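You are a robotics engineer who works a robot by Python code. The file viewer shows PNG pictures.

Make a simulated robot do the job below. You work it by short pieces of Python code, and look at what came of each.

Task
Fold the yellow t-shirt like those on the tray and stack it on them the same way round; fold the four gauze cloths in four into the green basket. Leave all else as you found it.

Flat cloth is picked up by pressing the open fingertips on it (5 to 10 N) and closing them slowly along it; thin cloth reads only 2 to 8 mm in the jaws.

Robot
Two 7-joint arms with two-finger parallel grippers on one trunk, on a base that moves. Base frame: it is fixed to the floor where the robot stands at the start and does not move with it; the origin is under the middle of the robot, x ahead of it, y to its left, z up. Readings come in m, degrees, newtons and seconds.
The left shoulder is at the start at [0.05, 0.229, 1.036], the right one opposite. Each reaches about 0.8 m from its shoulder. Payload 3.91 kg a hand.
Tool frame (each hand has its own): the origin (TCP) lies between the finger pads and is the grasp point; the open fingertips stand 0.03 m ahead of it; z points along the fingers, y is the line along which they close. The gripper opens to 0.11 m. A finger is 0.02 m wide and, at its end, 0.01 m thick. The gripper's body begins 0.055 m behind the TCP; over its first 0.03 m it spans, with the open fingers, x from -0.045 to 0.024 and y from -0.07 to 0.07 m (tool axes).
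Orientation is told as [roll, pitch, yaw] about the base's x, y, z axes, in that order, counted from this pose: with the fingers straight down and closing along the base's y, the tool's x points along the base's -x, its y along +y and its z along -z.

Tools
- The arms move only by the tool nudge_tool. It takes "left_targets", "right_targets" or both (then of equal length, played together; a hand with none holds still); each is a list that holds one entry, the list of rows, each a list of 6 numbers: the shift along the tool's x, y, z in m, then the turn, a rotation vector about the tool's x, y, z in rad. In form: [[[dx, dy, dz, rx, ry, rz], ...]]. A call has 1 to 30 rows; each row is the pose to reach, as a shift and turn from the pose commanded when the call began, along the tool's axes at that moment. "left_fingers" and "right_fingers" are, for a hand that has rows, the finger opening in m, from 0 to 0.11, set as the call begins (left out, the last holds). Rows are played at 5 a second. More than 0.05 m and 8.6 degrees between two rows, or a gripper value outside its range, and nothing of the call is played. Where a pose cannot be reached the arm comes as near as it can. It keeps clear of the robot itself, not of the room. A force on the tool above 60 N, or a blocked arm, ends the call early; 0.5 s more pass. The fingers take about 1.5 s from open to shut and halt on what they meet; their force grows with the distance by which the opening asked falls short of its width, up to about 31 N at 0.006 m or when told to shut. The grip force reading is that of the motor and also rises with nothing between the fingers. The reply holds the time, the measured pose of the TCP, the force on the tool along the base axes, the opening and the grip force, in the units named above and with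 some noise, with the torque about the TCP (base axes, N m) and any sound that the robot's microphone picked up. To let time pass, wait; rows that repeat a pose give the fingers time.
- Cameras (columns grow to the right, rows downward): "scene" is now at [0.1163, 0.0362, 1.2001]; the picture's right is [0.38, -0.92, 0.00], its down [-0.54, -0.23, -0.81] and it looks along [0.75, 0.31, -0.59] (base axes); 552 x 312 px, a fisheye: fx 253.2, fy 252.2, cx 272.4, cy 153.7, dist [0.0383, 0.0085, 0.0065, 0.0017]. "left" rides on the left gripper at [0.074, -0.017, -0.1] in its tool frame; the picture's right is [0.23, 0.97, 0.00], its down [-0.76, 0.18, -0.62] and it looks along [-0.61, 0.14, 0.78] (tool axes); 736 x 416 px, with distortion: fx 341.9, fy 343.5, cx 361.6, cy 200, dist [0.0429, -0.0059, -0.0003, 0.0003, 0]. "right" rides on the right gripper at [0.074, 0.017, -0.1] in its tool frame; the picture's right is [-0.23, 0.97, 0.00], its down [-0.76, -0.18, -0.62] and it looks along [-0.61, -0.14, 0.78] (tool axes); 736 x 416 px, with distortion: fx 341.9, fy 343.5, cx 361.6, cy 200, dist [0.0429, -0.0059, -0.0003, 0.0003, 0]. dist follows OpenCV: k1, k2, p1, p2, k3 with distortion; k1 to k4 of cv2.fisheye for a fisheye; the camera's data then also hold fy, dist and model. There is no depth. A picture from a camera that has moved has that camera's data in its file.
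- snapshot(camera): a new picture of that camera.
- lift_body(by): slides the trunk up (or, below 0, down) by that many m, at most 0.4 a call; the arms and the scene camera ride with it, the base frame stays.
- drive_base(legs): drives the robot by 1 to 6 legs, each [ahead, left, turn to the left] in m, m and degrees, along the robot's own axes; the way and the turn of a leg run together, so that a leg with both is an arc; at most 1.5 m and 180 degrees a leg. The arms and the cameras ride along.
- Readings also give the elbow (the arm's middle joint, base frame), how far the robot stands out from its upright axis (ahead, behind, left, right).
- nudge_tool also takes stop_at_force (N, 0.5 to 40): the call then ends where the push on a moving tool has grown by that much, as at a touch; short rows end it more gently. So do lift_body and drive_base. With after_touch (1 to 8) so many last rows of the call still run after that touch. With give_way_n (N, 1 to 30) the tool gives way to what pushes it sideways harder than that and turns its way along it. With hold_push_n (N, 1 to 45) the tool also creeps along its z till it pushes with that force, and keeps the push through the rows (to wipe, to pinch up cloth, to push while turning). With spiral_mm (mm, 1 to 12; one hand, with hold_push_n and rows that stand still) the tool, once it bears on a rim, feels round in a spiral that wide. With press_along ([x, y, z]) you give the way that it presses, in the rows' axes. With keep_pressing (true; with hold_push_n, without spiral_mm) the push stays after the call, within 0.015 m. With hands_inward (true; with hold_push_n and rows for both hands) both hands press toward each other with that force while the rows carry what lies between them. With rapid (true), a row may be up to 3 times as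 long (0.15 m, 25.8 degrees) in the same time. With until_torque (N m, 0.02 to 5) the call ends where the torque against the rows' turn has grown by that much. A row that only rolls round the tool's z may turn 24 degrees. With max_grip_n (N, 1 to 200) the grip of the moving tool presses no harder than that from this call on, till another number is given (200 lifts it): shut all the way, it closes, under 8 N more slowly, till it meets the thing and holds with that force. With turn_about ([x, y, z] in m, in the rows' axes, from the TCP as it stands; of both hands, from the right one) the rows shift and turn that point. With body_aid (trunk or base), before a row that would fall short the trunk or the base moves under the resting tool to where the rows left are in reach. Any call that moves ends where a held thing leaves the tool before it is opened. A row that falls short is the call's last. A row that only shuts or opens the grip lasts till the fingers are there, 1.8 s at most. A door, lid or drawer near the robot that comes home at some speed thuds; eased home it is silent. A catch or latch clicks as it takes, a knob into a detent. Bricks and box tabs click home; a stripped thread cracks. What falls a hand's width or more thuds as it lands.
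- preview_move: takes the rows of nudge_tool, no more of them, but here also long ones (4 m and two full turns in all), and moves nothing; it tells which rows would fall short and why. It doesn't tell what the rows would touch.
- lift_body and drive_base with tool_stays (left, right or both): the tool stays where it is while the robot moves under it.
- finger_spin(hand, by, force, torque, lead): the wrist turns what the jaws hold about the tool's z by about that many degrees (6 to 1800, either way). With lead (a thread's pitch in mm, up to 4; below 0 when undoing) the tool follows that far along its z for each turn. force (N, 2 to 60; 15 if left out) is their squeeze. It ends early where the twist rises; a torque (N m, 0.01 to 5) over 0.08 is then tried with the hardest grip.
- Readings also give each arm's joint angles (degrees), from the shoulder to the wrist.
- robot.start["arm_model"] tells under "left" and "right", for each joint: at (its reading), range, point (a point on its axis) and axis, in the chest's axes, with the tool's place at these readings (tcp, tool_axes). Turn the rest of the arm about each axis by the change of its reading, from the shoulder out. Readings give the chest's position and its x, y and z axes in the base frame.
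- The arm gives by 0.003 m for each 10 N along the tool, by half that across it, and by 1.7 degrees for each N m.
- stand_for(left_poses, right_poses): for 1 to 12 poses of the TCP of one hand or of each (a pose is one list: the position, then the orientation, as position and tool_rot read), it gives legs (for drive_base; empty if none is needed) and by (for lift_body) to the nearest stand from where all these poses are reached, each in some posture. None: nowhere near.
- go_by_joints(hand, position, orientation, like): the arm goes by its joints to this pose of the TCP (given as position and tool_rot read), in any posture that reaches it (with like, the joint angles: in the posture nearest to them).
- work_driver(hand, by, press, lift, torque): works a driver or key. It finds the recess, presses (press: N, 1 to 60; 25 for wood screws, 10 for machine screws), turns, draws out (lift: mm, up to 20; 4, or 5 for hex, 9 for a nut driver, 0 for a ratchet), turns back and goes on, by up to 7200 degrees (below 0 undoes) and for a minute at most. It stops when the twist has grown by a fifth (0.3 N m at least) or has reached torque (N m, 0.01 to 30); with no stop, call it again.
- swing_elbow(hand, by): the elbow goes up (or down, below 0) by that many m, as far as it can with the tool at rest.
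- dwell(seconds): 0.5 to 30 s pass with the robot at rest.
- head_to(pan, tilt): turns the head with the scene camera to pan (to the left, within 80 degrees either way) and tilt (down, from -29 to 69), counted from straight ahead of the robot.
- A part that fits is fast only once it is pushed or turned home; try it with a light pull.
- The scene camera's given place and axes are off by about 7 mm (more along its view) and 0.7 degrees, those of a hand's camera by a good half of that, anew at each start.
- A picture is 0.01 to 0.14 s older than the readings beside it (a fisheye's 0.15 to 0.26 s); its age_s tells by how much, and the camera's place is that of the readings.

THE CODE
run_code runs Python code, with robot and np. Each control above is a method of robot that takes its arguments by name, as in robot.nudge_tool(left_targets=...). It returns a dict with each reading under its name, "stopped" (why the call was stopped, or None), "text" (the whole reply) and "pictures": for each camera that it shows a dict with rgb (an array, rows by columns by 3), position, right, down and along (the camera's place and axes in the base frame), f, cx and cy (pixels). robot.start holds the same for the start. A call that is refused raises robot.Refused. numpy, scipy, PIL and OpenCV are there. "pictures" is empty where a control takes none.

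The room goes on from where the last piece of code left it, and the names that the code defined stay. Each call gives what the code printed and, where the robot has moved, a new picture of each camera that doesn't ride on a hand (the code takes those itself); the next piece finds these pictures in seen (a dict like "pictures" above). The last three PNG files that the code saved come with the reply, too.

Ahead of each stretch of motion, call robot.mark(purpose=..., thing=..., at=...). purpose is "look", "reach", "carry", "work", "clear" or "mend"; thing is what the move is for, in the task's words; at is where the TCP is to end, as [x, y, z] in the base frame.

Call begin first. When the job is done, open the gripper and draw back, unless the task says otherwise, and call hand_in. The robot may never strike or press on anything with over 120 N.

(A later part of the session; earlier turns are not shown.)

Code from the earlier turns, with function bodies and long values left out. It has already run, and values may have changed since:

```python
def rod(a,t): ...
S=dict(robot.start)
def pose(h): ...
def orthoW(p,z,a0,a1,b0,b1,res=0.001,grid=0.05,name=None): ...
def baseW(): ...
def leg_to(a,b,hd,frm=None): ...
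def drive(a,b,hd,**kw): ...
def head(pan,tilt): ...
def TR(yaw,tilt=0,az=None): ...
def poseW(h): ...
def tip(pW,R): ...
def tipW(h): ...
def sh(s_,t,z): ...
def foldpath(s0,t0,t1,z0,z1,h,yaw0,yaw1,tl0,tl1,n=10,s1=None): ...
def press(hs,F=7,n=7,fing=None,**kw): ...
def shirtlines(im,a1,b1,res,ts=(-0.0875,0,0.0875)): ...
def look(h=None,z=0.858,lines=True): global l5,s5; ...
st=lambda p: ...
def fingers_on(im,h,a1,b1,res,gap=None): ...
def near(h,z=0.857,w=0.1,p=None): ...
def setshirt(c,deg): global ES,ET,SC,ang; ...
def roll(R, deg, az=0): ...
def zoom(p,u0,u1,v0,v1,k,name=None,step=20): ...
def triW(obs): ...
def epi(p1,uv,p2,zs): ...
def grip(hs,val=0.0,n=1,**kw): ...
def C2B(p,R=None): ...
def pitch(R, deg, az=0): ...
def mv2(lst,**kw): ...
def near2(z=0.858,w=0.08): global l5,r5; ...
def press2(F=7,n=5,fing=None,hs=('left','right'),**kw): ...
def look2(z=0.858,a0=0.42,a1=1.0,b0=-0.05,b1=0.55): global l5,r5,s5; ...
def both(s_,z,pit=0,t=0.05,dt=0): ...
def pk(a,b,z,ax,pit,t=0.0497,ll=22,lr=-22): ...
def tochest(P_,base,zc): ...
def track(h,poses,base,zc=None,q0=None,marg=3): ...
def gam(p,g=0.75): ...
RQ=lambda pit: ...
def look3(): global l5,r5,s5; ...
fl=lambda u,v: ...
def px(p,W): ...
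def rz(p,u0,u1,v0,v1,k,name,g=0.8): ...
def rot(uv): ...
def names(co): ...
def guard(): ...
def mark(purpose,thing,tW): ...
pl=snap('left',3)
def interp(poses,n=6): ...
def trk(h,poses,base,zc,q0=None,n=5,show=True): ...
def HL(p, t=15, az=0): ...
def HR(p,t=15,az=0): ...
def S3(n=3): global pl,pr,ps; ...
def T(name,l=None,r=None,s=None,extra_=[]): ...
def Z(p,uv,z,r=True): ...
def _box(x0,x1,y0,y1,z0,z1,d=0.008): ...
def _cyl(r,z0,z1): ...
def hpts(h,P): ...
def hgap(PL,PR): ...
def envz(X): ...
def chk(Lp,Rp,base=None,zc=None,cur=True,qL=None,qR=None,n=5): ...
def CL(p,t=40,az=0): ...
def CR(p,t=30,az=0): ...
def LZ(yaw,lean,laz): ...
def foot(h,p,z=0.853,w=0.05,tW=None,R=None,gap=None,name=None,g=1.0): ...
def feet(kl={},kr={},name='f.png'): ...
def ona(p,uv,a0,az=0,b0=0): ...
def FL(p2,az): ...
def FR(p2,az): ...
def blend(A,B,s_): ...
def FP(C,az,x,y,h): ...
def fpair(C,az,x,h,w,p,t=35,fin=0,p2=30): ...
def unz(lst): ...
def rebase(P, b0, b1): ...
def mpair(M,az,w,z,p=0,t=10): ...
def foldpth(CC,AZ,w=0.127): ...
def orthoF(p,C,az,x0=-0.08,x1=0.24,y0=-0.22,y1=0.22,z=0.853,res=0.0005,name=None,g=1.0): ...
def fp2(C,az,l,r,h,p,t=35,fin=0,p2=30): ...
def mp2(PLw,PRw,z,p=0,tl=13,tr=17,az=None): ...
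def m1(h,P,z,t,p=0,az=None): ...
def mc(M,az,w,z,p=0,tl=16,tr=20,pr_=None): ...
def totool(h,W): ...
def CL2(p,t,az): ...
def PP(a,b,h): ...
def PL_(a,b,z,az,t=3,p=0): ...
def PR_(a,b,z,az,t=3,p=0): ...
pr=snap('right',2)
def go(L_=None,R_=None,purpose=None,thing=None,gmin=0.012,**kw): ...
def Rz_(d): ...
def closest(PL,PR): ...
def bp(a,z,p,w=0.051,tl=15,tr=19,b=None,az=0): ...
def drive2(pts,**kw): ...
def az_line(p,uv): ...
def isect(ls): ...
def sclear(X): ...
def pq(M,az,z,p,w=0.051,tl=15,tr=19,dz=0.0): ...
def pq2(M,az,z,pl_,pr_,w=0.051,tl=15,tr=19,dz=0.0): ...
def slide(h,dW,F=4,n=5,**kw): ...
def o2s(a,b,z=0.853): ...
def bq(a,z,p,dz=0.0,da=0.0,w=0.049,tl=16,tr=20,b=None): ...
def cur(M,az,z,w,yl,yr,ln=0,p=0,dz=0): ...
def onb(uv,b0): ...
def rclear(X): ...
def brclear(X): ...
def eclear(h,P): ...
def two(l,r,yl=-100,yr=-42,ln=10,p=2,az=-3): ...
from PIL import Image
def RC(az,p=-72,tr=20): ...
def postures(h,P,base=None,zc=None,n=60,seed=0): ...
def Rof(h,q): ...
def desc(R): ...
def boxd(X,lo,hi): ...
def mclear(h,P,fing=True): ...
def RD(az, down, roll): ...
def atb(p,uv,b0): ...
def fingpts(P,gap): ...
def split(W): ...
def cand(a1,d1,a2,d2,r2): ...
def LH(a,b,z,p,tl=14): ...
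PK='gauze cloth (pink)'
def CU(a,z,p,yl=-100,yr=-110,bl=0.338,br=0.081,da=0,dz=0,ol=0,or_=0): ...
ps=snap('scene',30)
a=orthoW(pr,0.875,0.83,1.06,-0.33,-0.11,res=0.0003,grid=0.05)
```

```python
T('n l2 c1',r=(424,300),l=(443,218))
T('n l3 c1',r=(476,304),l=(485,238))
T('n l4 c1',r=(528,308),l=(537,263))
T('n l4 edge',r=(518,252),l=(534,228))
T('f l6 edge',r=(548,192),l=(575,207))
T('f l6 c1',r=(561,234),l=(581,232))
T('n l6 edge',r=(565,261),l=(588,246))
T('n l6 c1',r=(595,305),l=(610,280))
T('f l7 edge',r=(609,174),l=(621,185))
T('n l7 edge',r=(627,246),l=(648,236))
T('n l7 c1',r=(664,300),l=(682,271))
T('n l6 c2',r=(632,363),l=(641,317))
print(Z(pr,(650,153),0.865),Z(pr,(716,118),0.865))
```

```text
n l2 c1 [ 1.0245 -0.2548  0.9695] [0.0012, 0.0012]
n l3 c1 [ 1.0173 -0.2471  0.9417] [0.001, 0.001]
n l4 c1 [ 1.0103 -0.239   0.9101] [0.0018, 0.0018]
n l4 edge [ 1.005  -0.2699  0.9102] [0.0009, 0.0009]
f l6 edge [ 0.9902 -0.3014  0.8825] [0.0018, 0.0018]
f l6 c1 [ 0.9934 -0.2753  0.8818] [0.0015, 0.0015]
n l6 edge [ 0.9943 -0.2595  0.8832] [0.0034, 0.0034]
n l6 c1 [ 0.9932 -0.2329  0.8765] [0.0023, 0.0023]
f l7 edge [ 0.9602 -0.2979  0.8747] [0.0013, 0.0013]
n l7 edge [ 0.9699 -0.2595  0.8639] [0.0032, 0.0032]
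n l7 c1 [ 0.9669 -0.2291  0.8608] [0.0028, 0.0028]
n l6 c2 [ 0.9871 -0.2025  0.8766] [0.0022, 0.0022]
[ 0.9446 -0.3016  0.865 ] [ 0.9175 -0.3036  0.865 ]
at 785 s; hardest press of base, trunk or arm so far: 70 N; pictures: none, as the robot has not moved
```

```python
bM=-0.219
ok=go(*split([bq(0.99,0.99,62,da=-0.002,w=0.051),bq(0.958,0.96,50,da=0.003,w=0.051),bq(0.928,0.927,38,da=0.006,w=0.05)]),'work',PK,v=0.05,w=25)
S3(3)
print(tipW('left'),tipW('right'))
rz(pr,200,736,100,416,3,'b.png');rz(pl,200,736,100,416,3,'a.png'); zoom(ps,210,330,70,190,8,'c.png',20)
```

```text
min gap 0.038 env 0.030 elbR b -0.48
preview 12 rows: every row is in reach
  > left joints allow a turn about the tool's z of: [110.0, -230.0]
  > right joints allow a turn about the tool's z of: [250.0, -100.0]
  > hardest press of base, trunk or arm so far: 70 N
  > stops so far: 2
  left [0.9187, 0.0769, 0.9497] [39.4, -12.7, -85.4] F [-0.3, 0.6, -0.1] gap 0.0017 11.8 q [86.4, 10.2, -96.1, 43.5, 84.7, -42.3, -58.7]
  right [0.9543, -0.0367, 0.9494] [40.0, 15.5, -62.6] F [0.5, 0.6, 0.3] gap 0.0023 12.7 q [90.2, 7.4, -109.0, 39.0, -74.9, 35.9, -66.7]
  t 787.4 base [0.2305, -0.1718, 15.1] chest [0.2297, -0.1735, 1.1509]
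[ 0.9257 -0.1687  0.9271] [ 0.9307 -0.2691  0.9273]
at 788 s; hardest press of base, trunk or arm so far: 70 N; pictures: scene, b.png, a.png, c.png
```

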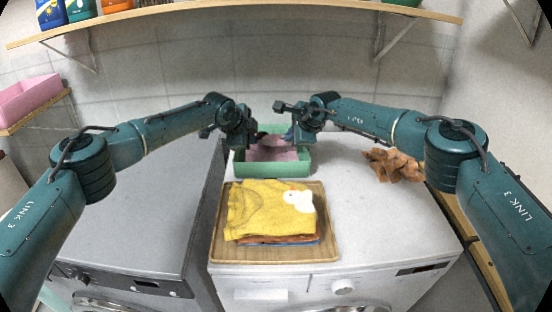

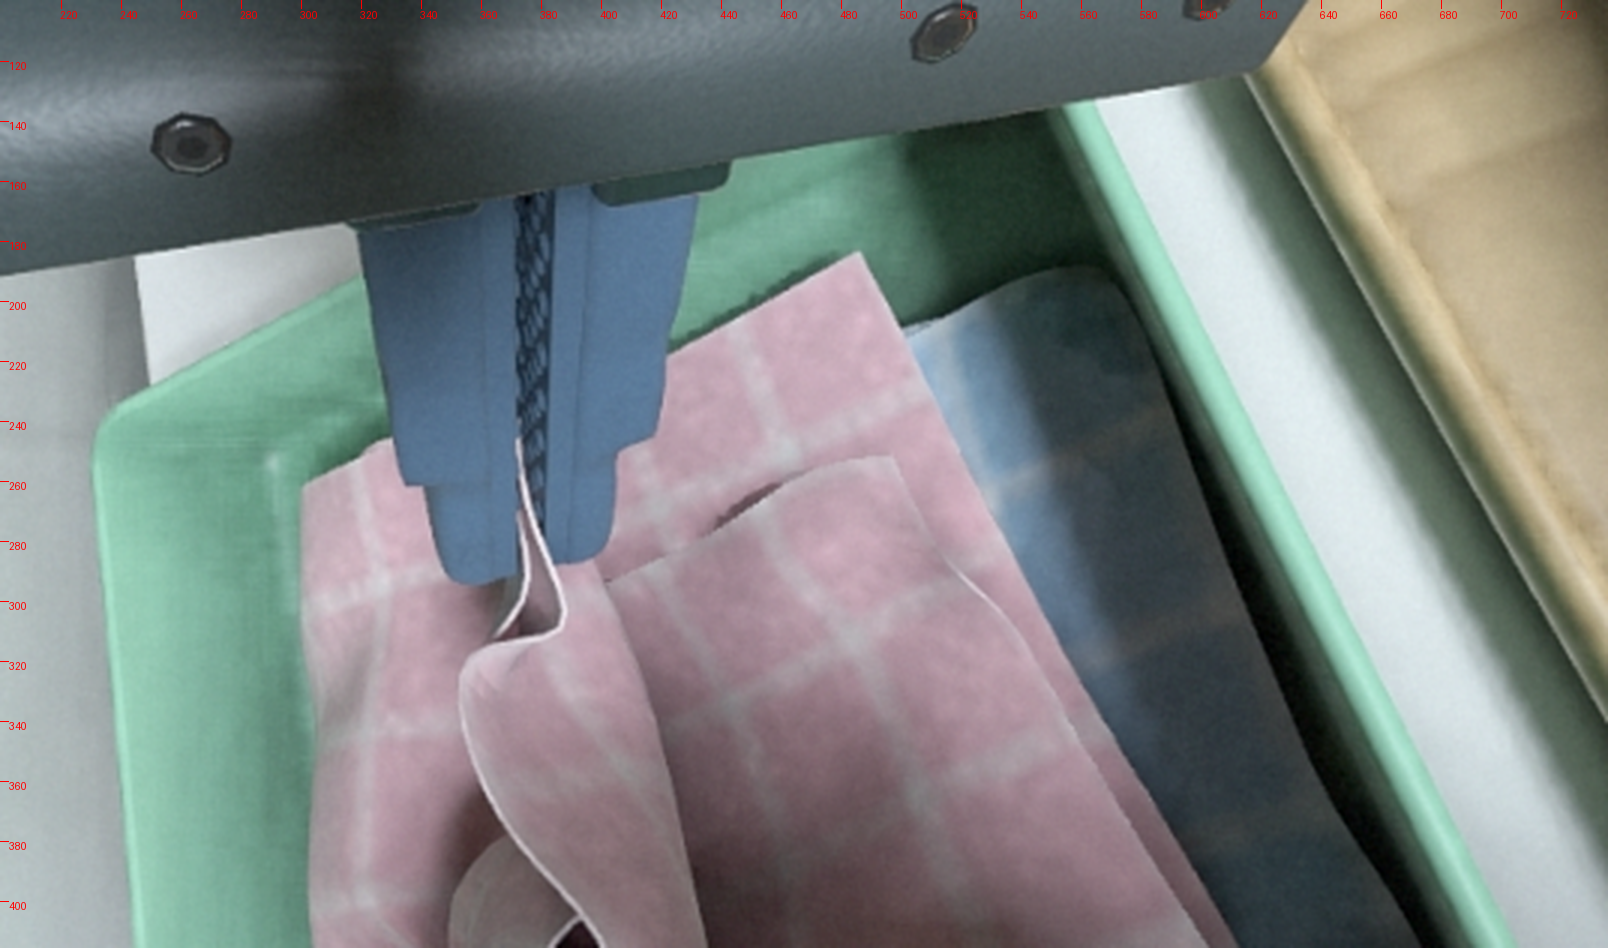

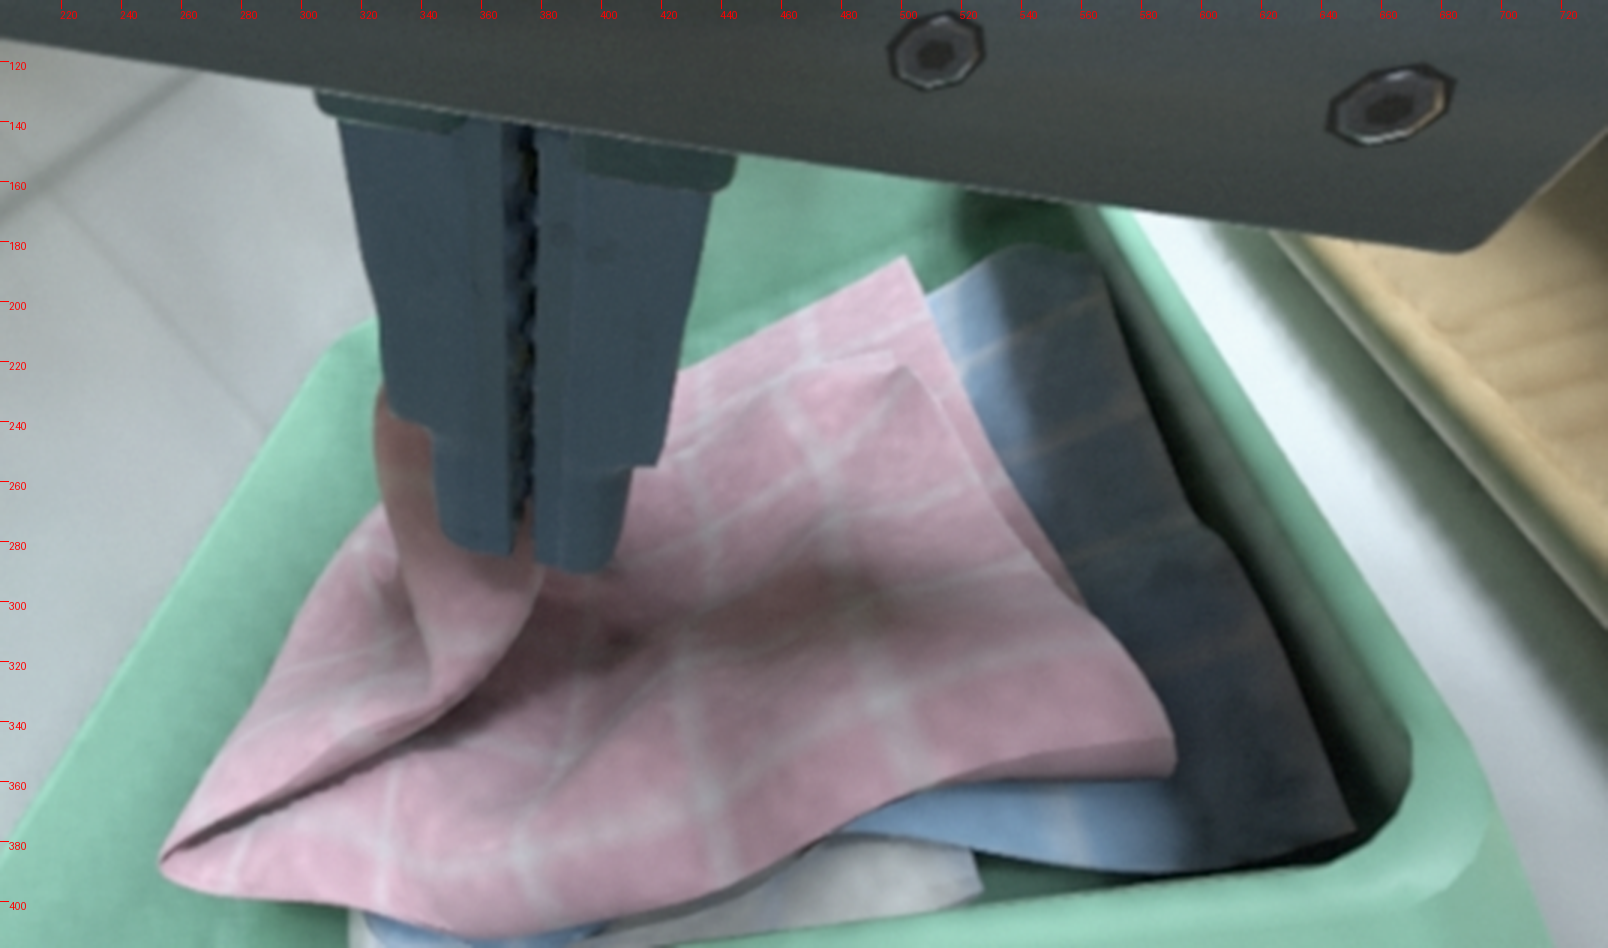

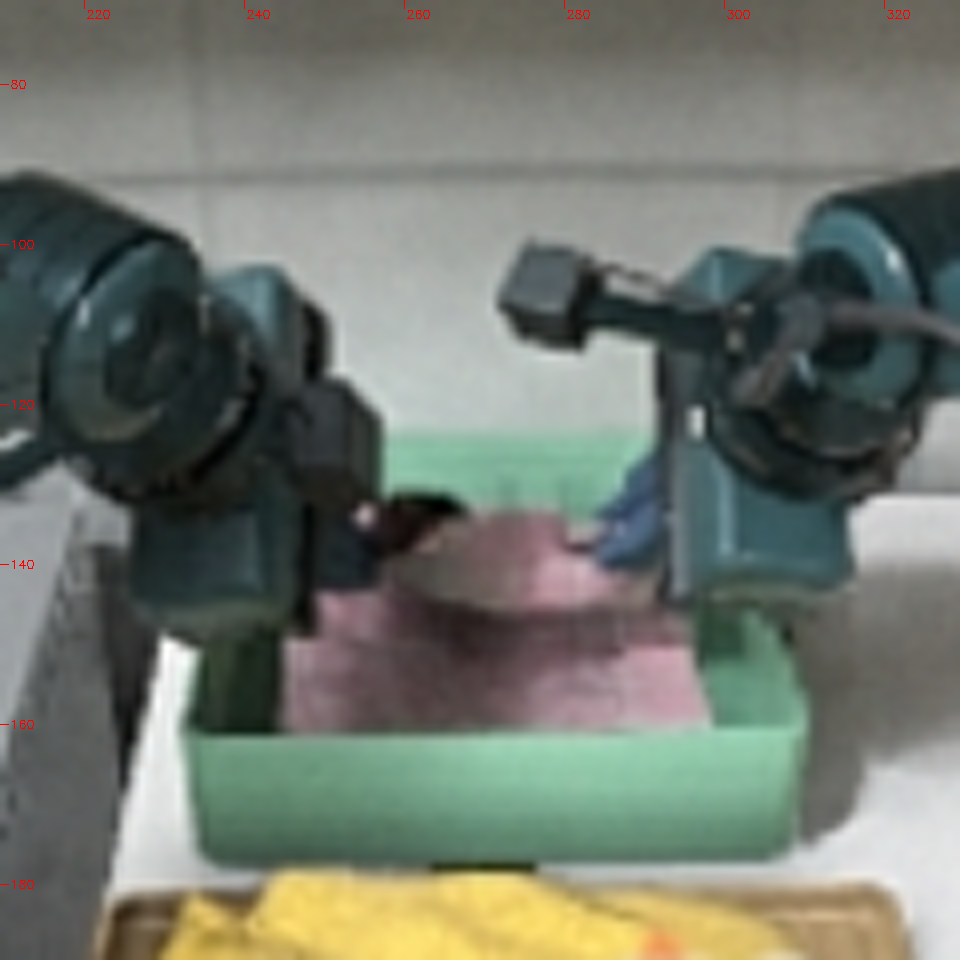

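```python
T('L1 corner',r=(486,184),l=(499,185))
T('L2 corner',r=(497,252),l=(494,217))
print('L fold hem',Z(pl,(589,356),0.876),'fold back left',Z(pl,(254,387),0.872),Z(pl,(254,387),0.88))
print('back right',Z(pr,(300,262),0.878))
a=orthoW(pr,0.872,0.84,1.06,-0.33,-0.11,res=0.0003,grid=0.05); b=orthoW(pl,0.872,0.84,1.06,-0.33,-0.11,res=0.0003,grid=0.05); Image.fromarray(np.hstack([b,a])).save('b.png')
```

```text
L1 corner [ 0.8854 -0.3053  0.8658] [0.0001, 0.0001]
L2 corner [ 0.892  -0.2683  0.8643] [0.0001, 0.0001]
L fold hem [ 0.8617 -0.1479  0.876 ] fold back left [ 1.0603 -0.166   0.872 ] [ 1.0468 -0.1593  0.88  ]
back right [ 1.0194 -0.299   0.878 ]
at 788 s; hardest press of base, trunk or arm so far: 70 N; pictures: b.png
```

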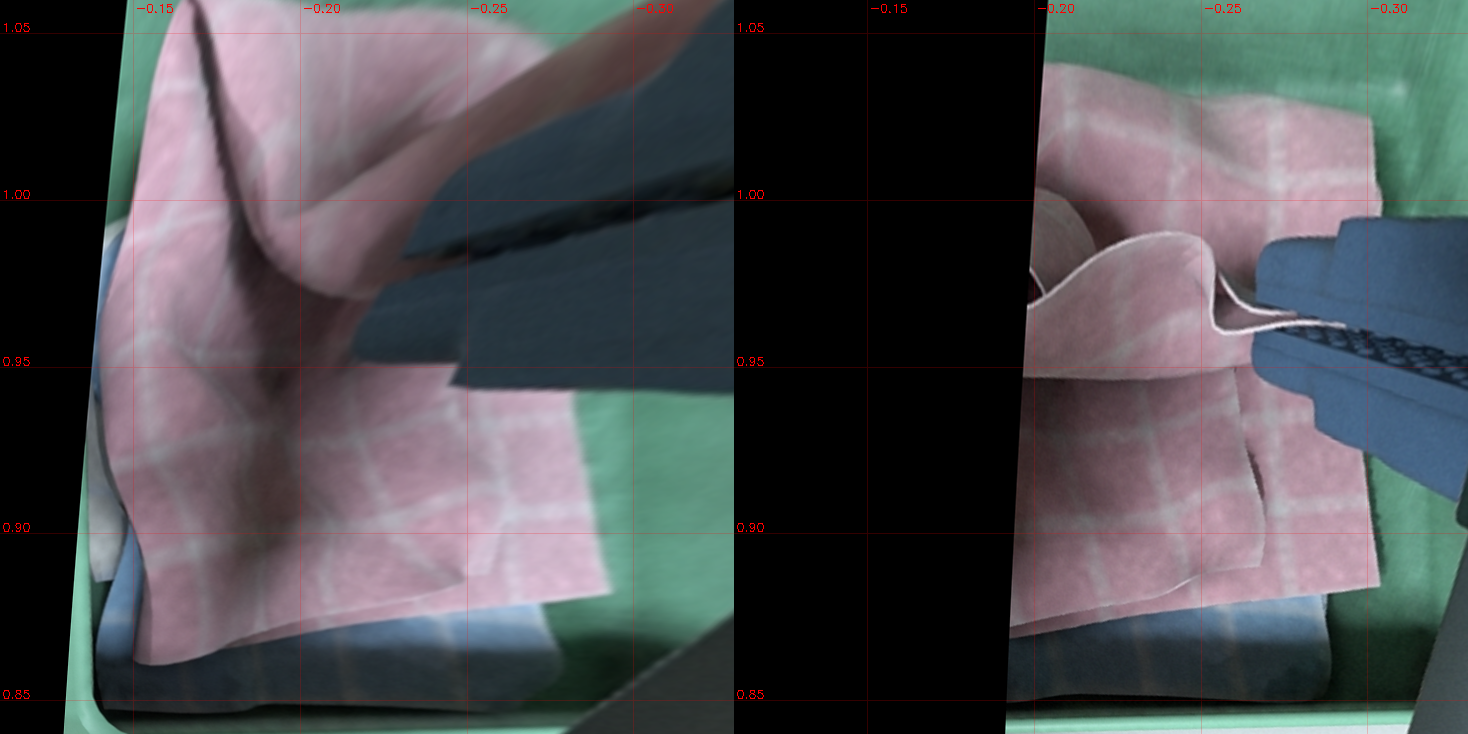

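```python
def bl_(a,b,z,p,t=16): return tip([a,b,z],pitch(TR(-90,t),p,0))
def br_(a,b,z,p,t=20): return tip([a,b,z],pitch(TR(-90,-t),p,0))
Lp=[bl_(0.902,-0.166,0.912,35),bl_(0.889,-0.166,0.901,33)]
Rp=[br_(0.915,-0.258,0.905,32),br_(0.909,-0.249,0.880,27)]
print(eclear('right',br_(0.909,-0.249,0.866,27)),eclear('right',br_(0.906,-0.275,0.866,27)),fingpts(br_(0.906,-0.275,0.866,27),0.002))
ok=go(Lp,Rp,'work',PK,v=0.04,w=20)
S3(3)
print(tipW('left'),tipW('right'))
rz(pr,200,736,100,416,3,'b.png');rz(pl,200,736,100,416,3,'a.png'); zoom(ps,210,330,70,190,8,'c.png',20)
```

```text
-0.004369610126280454 0.0008871924633154782 {'+y': array([[ 0.9053, -0.2656,  0.8695],
       [ 0.9084, -0.2844,  0.8634],
       [ 0.9142, -0.2656,  0.874 ],
       [ 0.8941, -0.2853,  0.8916]]), '-y': array([[ 0.9036, -0.2656,  0.8686],
       [ 0.9067, -0.2844,  0.8625],
       [ 0.8946, -0.2656,  0.8641],
       [ 0.8923, -0.2853,  0.8907]])}
min gap 0.014 env 0.010 elbR b -0.48
preview 8 rows: every row is in reach
  > left joints allow a turn about the tool's z of: [120.0, -230.0]
  > right joints allow a turn about the tool's z of: [250.0, -90.0]
  > hardest press of base, trunk or arm so far: 70 N
  > stops so far: 2
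  left [0.8845, 0.0695, 0.9245] [33.8, -13.4, -84.0] F [-0.3, 0.7, -0.1] gap 0.0017 11.6 q [85.7, 14.8, -97.4, 53.6, 82.7, -45.5, -51.7]
  right [0.9324, -0.022, 0.9042] [28.5, 17.7, -65.6] F [0.0, 0.6, 0.2] gap 0.0023 12.7 q [83.9, -2.5, -103.6, 20.5, -67.9, 48.1, -77.5]
  t 789.6 base [0.2305, -0.1718, 15.1] chest [0.2298, -0.1737, 1.1509]
[ 0.8885 -0.167   0.9002] [ 0.9086 -0.2492  0.8791]
at 790 s; hardest press of base, trunk or arm so far: 70 N; pictures: scene, b.png, a.png, c.png
```

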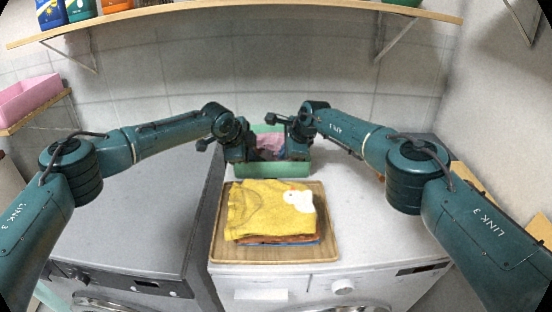

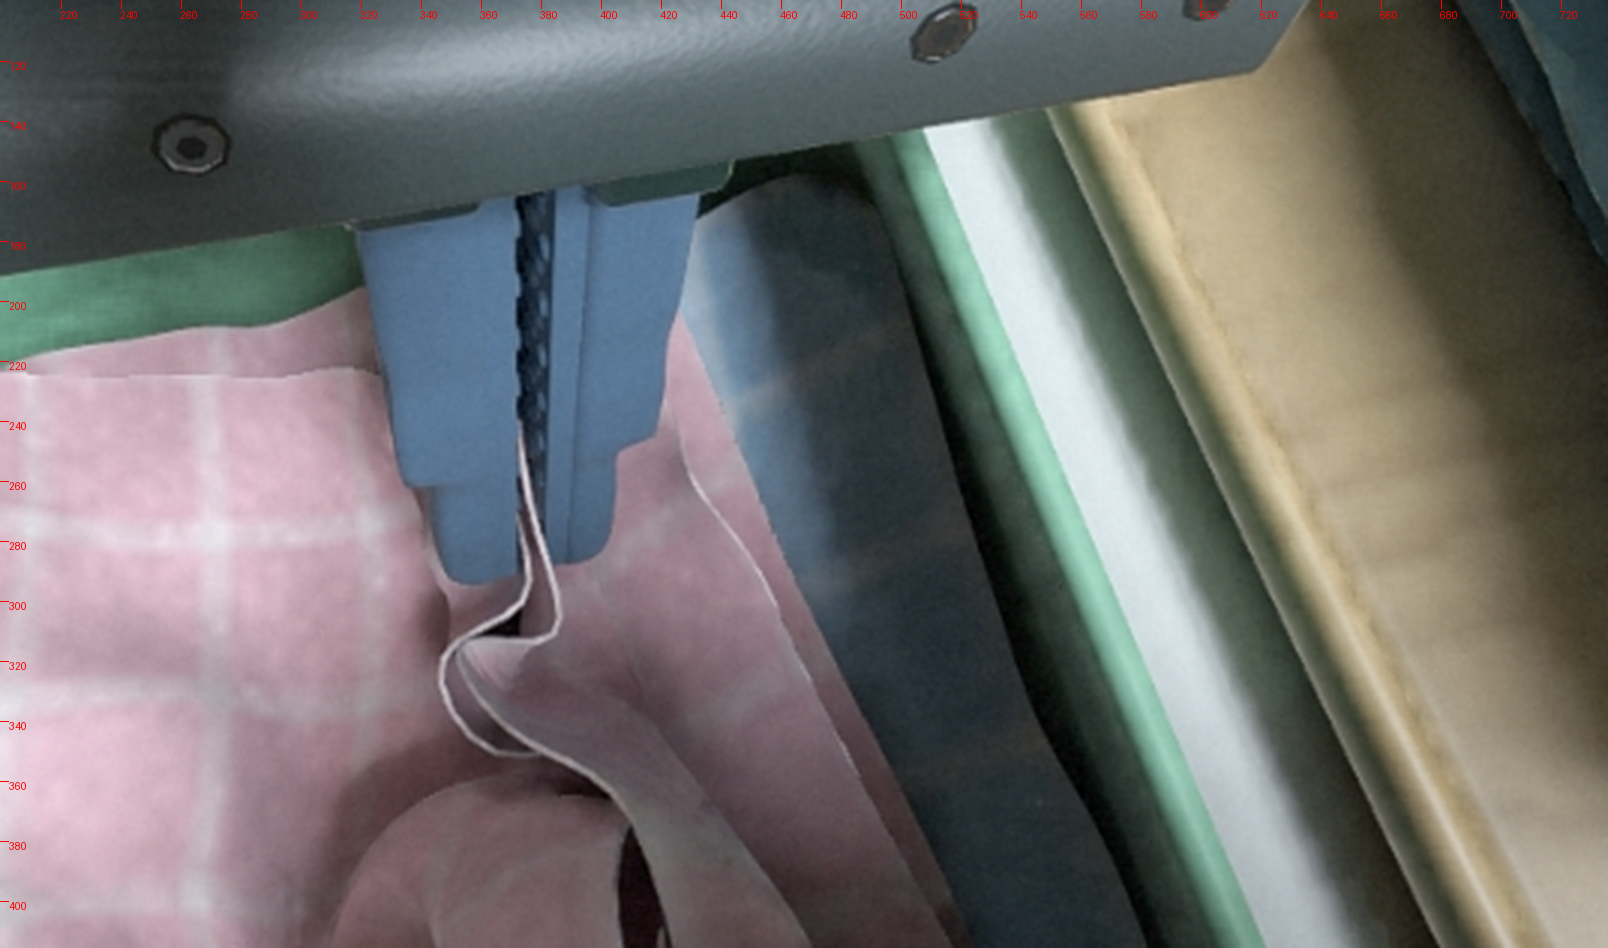

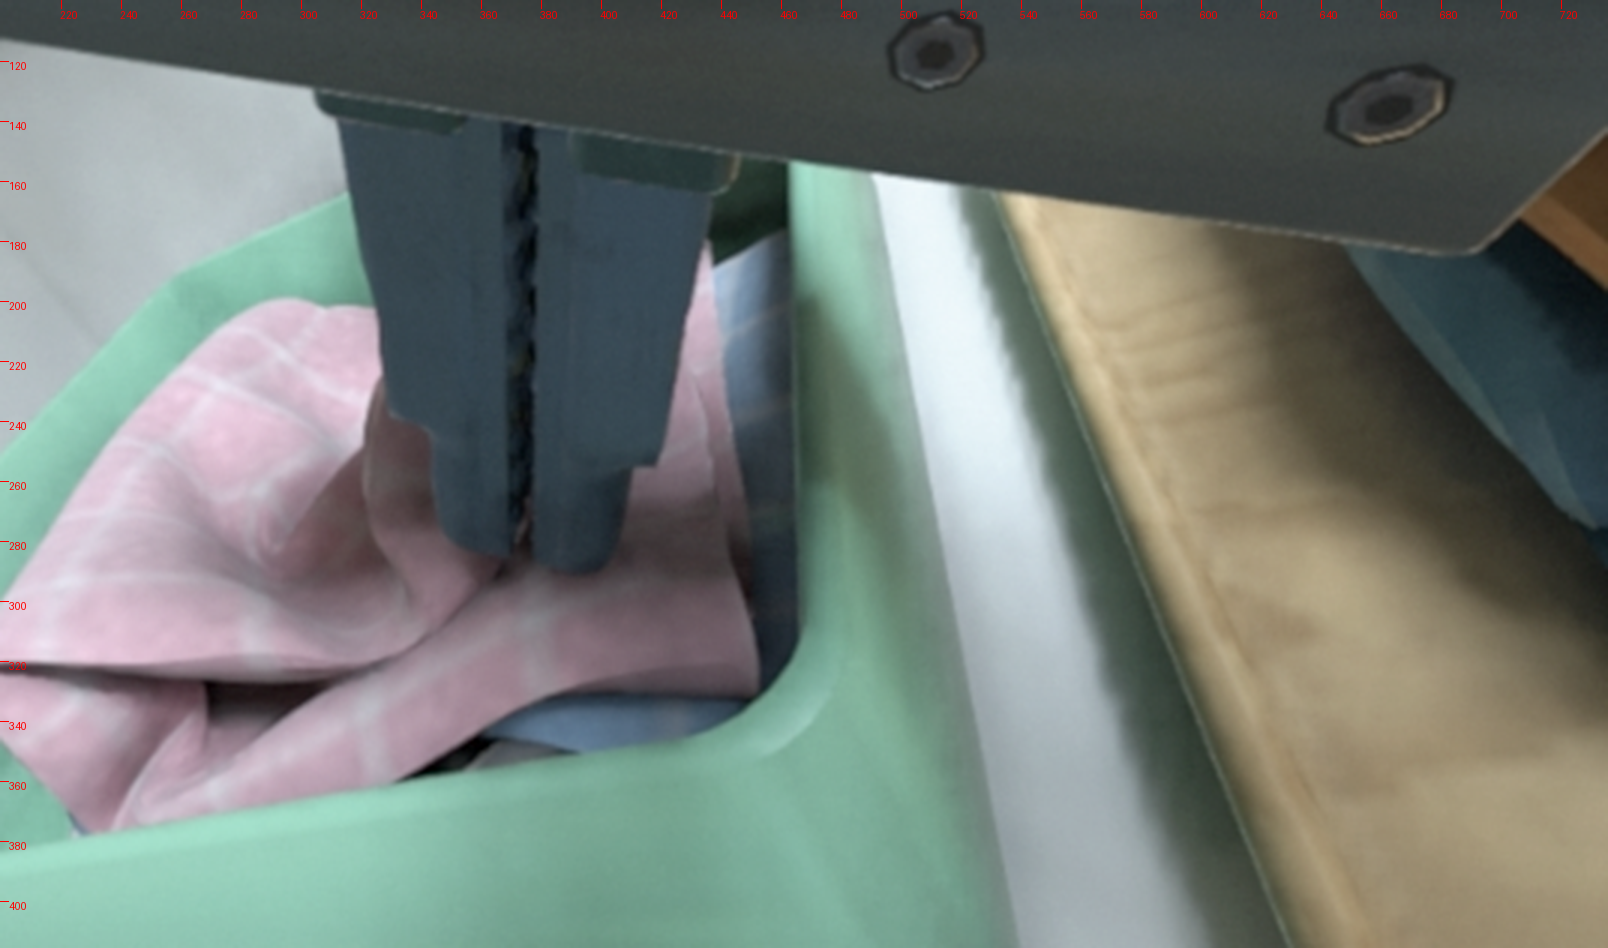

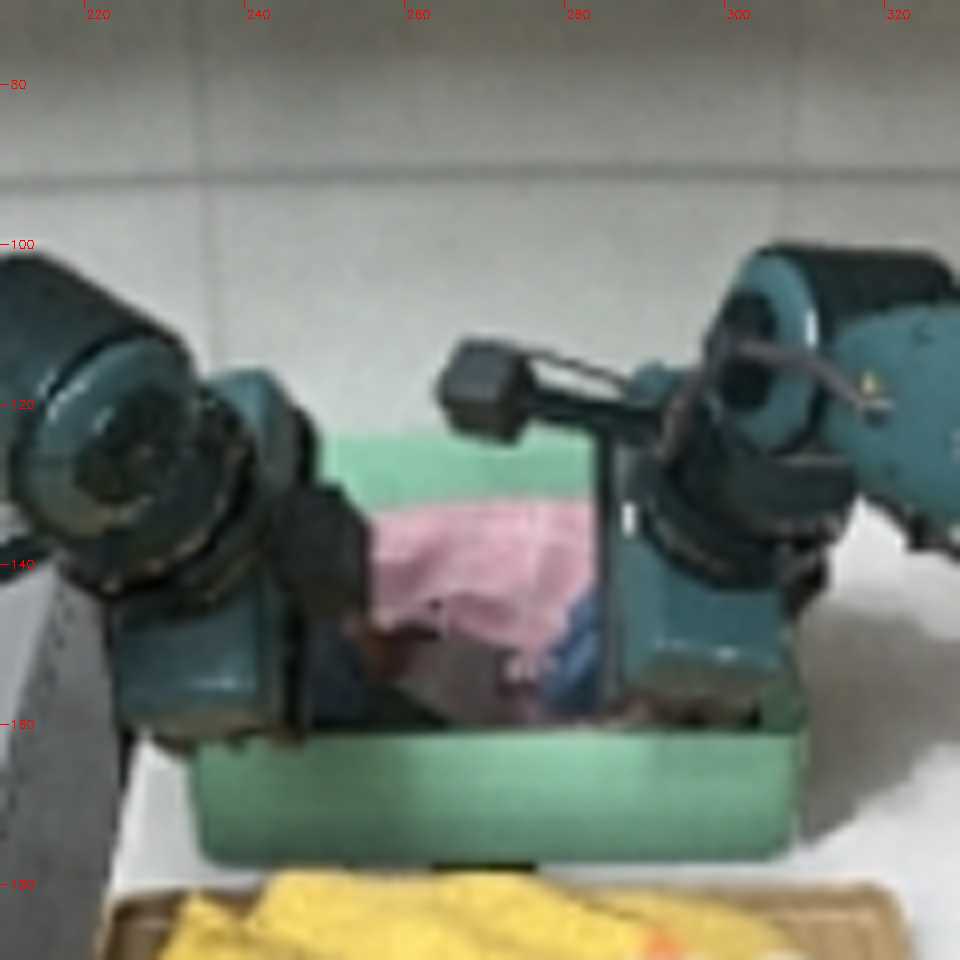

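```python
for P_ in [br_(0.909,-0.249,0.866,27),br_(0.906,-0.275,0.866,27),br_(0.909,-0.249,0.863,24)]:
    X=hpts('right',P_); d=X[:,2]-envz(X); i=np.argsort(d)[:6]; print(np.round(np.c_[X[i],d[i]],3).tolist())
```

```text
[[0.847, -0.32, 0.907, -0.004], [0.845, -0.312, 0.909, -0.002], [0.854, -0.32, 0.91, -0.001], [0.844, -0.304, 0.912, 0.001], [0.853, -0.312, 0.913, 0.002], [0.861, -0.32, 0.914, 0.003]]
[[0.841, -0.33, 0.912, 0.001], [0.848, -0.33, 0.916, 0.005], [0.847, -0.322, 0.918, 0.007], [0.856, -0.33, 0.919, 0.008], [0.846, -0.314, 0.921, 0.01], [0.854, -0.322, 0.922, 0.011]]
[[0.841, -0.32, 0.903, -0.008], [0.84, -0.312, 0.906, -0.005], [0.849, -0.32, 0.907, -0.004], [0.848, -0.312, 0.91, -0.001], [0.856, -0.32, 0.91, -0.001], [0.847, -0.304, 0.912, 0.001]]
at 790 s; hardest press of base, trunk or arm so far: 70 N; pictures: none, as the robot has not moved
```

```python
def br2(a,b,z,p,t,y): 
    return tip([a,b,z],rod(np.array([0,0,1.]),np.radians(y))@pitch(TR(-90,-t),p,0))
res=[]
q0=np.array(S['right_joint angles'],float)
for a_ in (0.899,0.904):
  for p_ in (22,26,30):
    for t_ in (12,16,20):
      for y_ in (-10,0,10,20):
        P1=br2(a_,-0.25,0.864,p_,t_,y_);P2=br2(a_,-0.276,0.864,p_,t_,y_)
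        e=min(eclear('right',P1),eclear('right',P2))
        if e<0.002: continue
        er,Q,EL=trk('right',[pose('right'),P1,P2],baseW(),S['chest position'][2],None,2,False)
        g=hgap(bl_(0.888,-0.165,0.9,33,20),P1)
        res.append((a_,p_,t_,y_,round(e,3),round(er.max(),4),round(g,3),int(Q[2][3])))
for r_ in res: print(r_)
print(eclear('left',bl_(0.888,-0.165,0.9,33,20)),eclear('left',bl_(0.888,-0.165,0.9,33,24)))
```

```text
(0.899, 22, 12, -10, np.float64(0.014), np.float64(0.0014), np.float64(0.002), 7)
(0.899, 22, 12, 0, np.float64(0.011), np.float64(0.0035), np.float64(0.002), 7)
(0.899, 22, 12, 10, np.float64(0.004), np.float64(0.0084), np.float64(0.002), 7)
(0.899, 22, 16, -10, np.float64(0.01), np.float64(0.0003), np.float64(0.001), 19)
(0.899, 22, 16, 0, np.float64(0.006), np.float64(0.0019), np.float64(0.008), 7)
(0.899, 22, 20, -10, np.float64(0.005), np.float64(0.0003), np.float64(0.01), 24)
(0.899, 26, 12, -10, np.float64(0.004), np.float64(0.0003), np.float64(0.002), 28)
(0.899, 26, 12, 0, np.float64(0.007), np.float64(0.0003), np.float64(0.002), 26)
(0.899, 26, 12, 10, np.float64(0.003), np.float64(0.0003), np.float64(0.006), 19)
(0.899, 26, 16, 0, np.float64(0.003), np.float64(0.0003), np.float64(0.008), 27)
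(0.899, 30, 12, 0, np.float64(0.003), np.float64(0.0003), np.float64(0.002), 36)
(0.899, 30, 16, 0, np.float64(0.003), np.float64(0.0003), np.float64(0.01), 37)
(0.904, 22, 12, -10, np.float64(0.012), np.float64(0.0056), np.float64(0.002), 7)
(0.904, 22, 12, 0, np.float64(0.008), np.float64(0.0077), np.float64(0.002), 7)
(0.904, 22, 12, 10, np.float64(0.004), np.float64(0.0128), np.float64(0.004), 5)
(0.904, 22, 16, -10, np.float64(0.006), np.float64(0.0014), np.float64(0.004), 7)
(0.904, 22, 16, 0, np.float64(0.003), np.float64(0.0062), np.float64(0.009), 7)
(0.904, 26, 12, -10, np.float64(0.01), np.float64(0.0003), np.float64(0.002), 22)
(0.904, 26, 12, 0, np.float64(0.007), np.float64(0.0003), np.float64(0.002), 20)
(0.904, 26, 16, -10, np.float64(0.006), np.float64(0.0003), np.float64(0.004), 27)
(0.904, 30, 12, 0, np.float64(0.002), np.float64(0.0003), np.float64(0.002), 32)
0.008462050864847637 0.008565831186784889
at 790 s; hardest press of base, trunk or arm so far: 70 N; pictures: none, as the robot has not moved
```

```python
def bl2(a,b,z,p,t,y): 
    return tip([a,b,z],rod(np.array([0,0,1.]),np.radians(y))@pitch(TR(-90,t),p,0))
for (p_,t_,y_) in [(26,12,-10),(27,14,-10),(26,14,-6)]:
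    P1=br2(0.909,-0.248,0.864,p_,t_,y_);P2=br2(0.906,-0.275,0.864,p_,t_,y_)
    er,Q,EL=trk('right',[pose('right'),P1,P2],baseW(),S['chest position'][2],None,2,False)
    print((p_,t_,y_),eclear('right',P1),eclear('right',P2),er.max(),Q[2][3])
    for tl_ in (24,30,34):
      for yl_ in (0,-10):
        PL=bl2(0.888,-0.164,0.903,33,tl_,yl_)
        el,Q,EL=trk('left',[pose('left'),PL],baseW(),S['chest position'][2],None,2,False)
        print('   ',tl_,yl_,round(hgap(PL,P1),3),round(hgap(PL,br2(0.909,-0.248,0.879,p_,t_,y_)),3),round(eclear('left',PL),3),round(el.max(),4))
```

```text
(26, 12, -10) 0.006683481208436648 0.010293596534935001 0.0003319921965383567 7.518439102594534
    24 0 0.002 0.002 0.012 0.0001
    24 -10 0.003 0.002 0.016 0.0
    30 0 0.007 0.005 0.011 0.0003
    30 -10 0.012 0.009 0.045 0.0002
    34 0 0.013 0.011 0.014 0.0
    34 -10 0.018 0.016 0.045 0.0002
(27, 14, -10) 0.003700346961386214 0.007439092253358925 0.00025661527189429204 22.077310522564822
    24 0 0.004 0.003 0.012 0.0001
    24 -10 0.007 0.004 0.016 0.0
    30 0 0.01 0.009 0.011 0.0003
    30 -10 0.016 0.014 0.045 0.0002
    34 0 0.017 0.015 0.014 0.0
    34 -10 0.023 0.021 0.045 0.0002
(26, 14, -6) 0.004708050046451695 0.004708050046451695 0.0002810059433838148 15.757640903096814
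    24 0 0.004 0.006 0.012 0.0001
    24 -10 0.01 0.006 0.016 0.0
    30 0 0.014 0.014 0.011 0.0003
    30 -10 0.019 0.016 0.045 0.0002
    34 0 0.02 0.02 0.014 0.0
    34 -10 0.025 0.022 0.045 0.0002
at 790 s; hardest press of base, trunk or arm so far: 70 N; pictures: none, as the robot has not moved
```

```python
ok=go([bl2(0.888,-0.165,0.901,33,30,-6)],[br2(0.909,-0.248,0.873,26,14,-6)],'work',PK,v=0.04,w=20,gmin=0.009)
if ok:
    press('right',2.5,4)
    S3(2)
    rz(pr,200,736,100,416,3,'b.png')
```

```text
min gap 0.013 env 0.009 elbR b -0.43
preview 6 rows: every row is in reach
  > left joints allow a turn about the tool's z of: [80.0, -270.0]
  > right joints allow a turn about the tool's z of: [240.0, -100.0]
  > hardest press of base, trunk or arm so far: 70 N
  > stops so far: 2
  left [0.8842, 0.0802, 0.9229] [37.1, -24.8, -98.6] F [0.7, 0.3, -1.0] gap 0.0017 11.7 q [78.0, 17.5, -82.1, 45.9, 102.1, -46.6, -87.3]
  right [0.9309, -0.0158, 0.9004] [26.5, 12.7, -75.0] F [-0.5, 1.1, 1.3] gap 0.0023 12.9 q [83.1, -11.9, -108.0, 7.6, -71.7, 52.0, -68.7]
  t 791.4 base [0.2305, -0.1718, 15.1] chest [0.2294, -0.1737, 1.1497]
  > left_mean force: [0.83, 0.13, -1.2]
  > right_mean force: [-0.61, 1.15, 1.62]
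  > right joints allow a turn about the tool's z of: [240.0, -100.0]
  > hardest press of base, trunk or arm so far: 70 N
  > stops so far: 2
  right tip [ 0.9092 -0.2477  0.8728] F [-0.9, 1.2, 1.7] gap 0.0023 13.2 t 792.5
at 793 s; hardest press of base, trunk or arm so far: 70 N; pictures: scene, b.png
```

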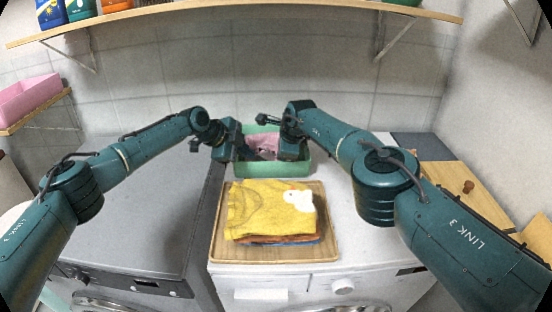

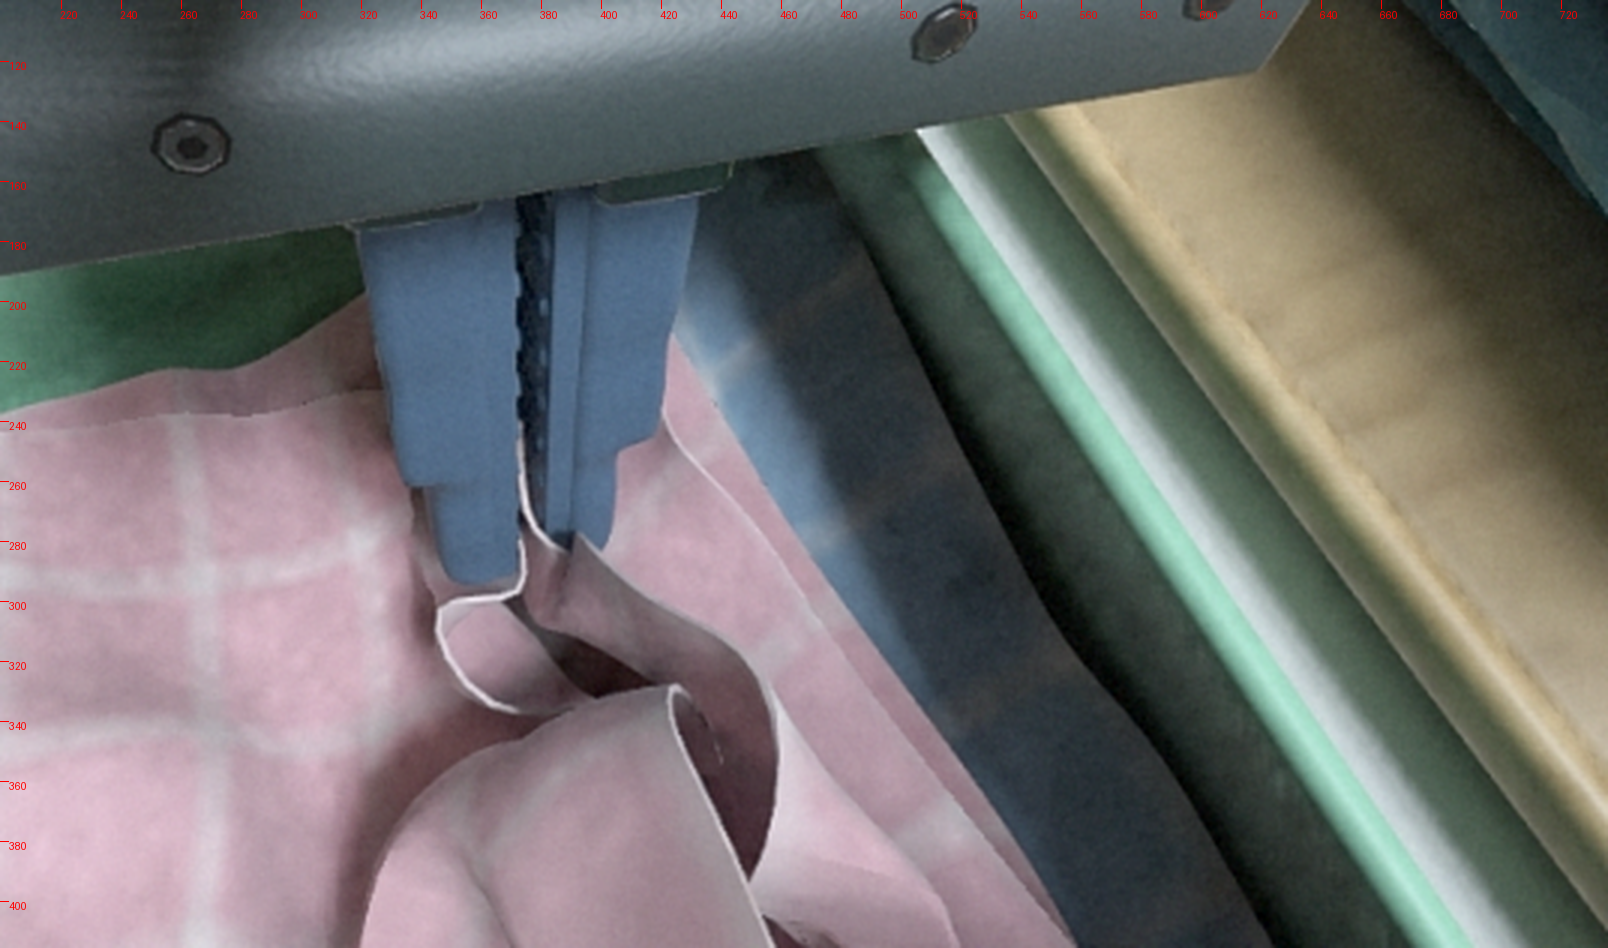

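```python
r_=press('right',4.2,5)
print(r_['text'][:600])
S3(2)
rz(pr,200,736,100,416,3,'b.png');zoom(ps,190,330,90,190,8,'c.png',20)
```

```text
> left_mean force: [0.83, 0.11, -1.22]
  > right_mean force: [-0.48, 1.41, 2.13]
  > right joints allow a turn about the tool's z of: [240.0, -100.0]
  > hardest press of base, trunk or arm so far: 70 N
  > stops so far: 2
  > stopped in row 5 (left hand): the held thing left the tool; the commanded pose is now the measured one
STOPPED stopped in row 5 (left hand): the held thing left the tool; the commanded pose is now the measured one
  right tip [ 0.9091 -0.2489  0.8695] F [0.8, 1.0, 1.8] gap 0.0023 13.2 t 794.3
t: 794.3
left_position: [0.8838, 0.0805, 0.9235]
left_tool_rot: [37.1, -24.8, -98.6]
left_wrist_force: [-0.3, 1.0, 0.0]
left_mean force: [0.83, 0.11, -1.22]
left_moment: [-0.12, 0.0, -0.06]
left_finger_gap: 0.0
left_gripper_force: 0.9
left_joint angles: [78.1, 17.6, -82.1, 46.0, 102.1, -46.6, -87.2]
left_elbow: [0.485, 0.2093, 1.0899]
right_position: [0.931, -0.0175, 0.8957]
right_tool_rot: [26.6, 12.6, -75.1]
right_wrist_force: [0.8, 1.0, 1.8]
right_mean force: [-0.48, 1.41, 2.13]
right_moment: [-0.06, 0.09, 0.01]
right_finger_gap: 0.0023
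right_gripper_force: 13.2
right_joint angles: [82.6, -
at 794 s; hardest press of base, trunk or arm so far: 70 N; pictures: scene, b.png, c.png
```

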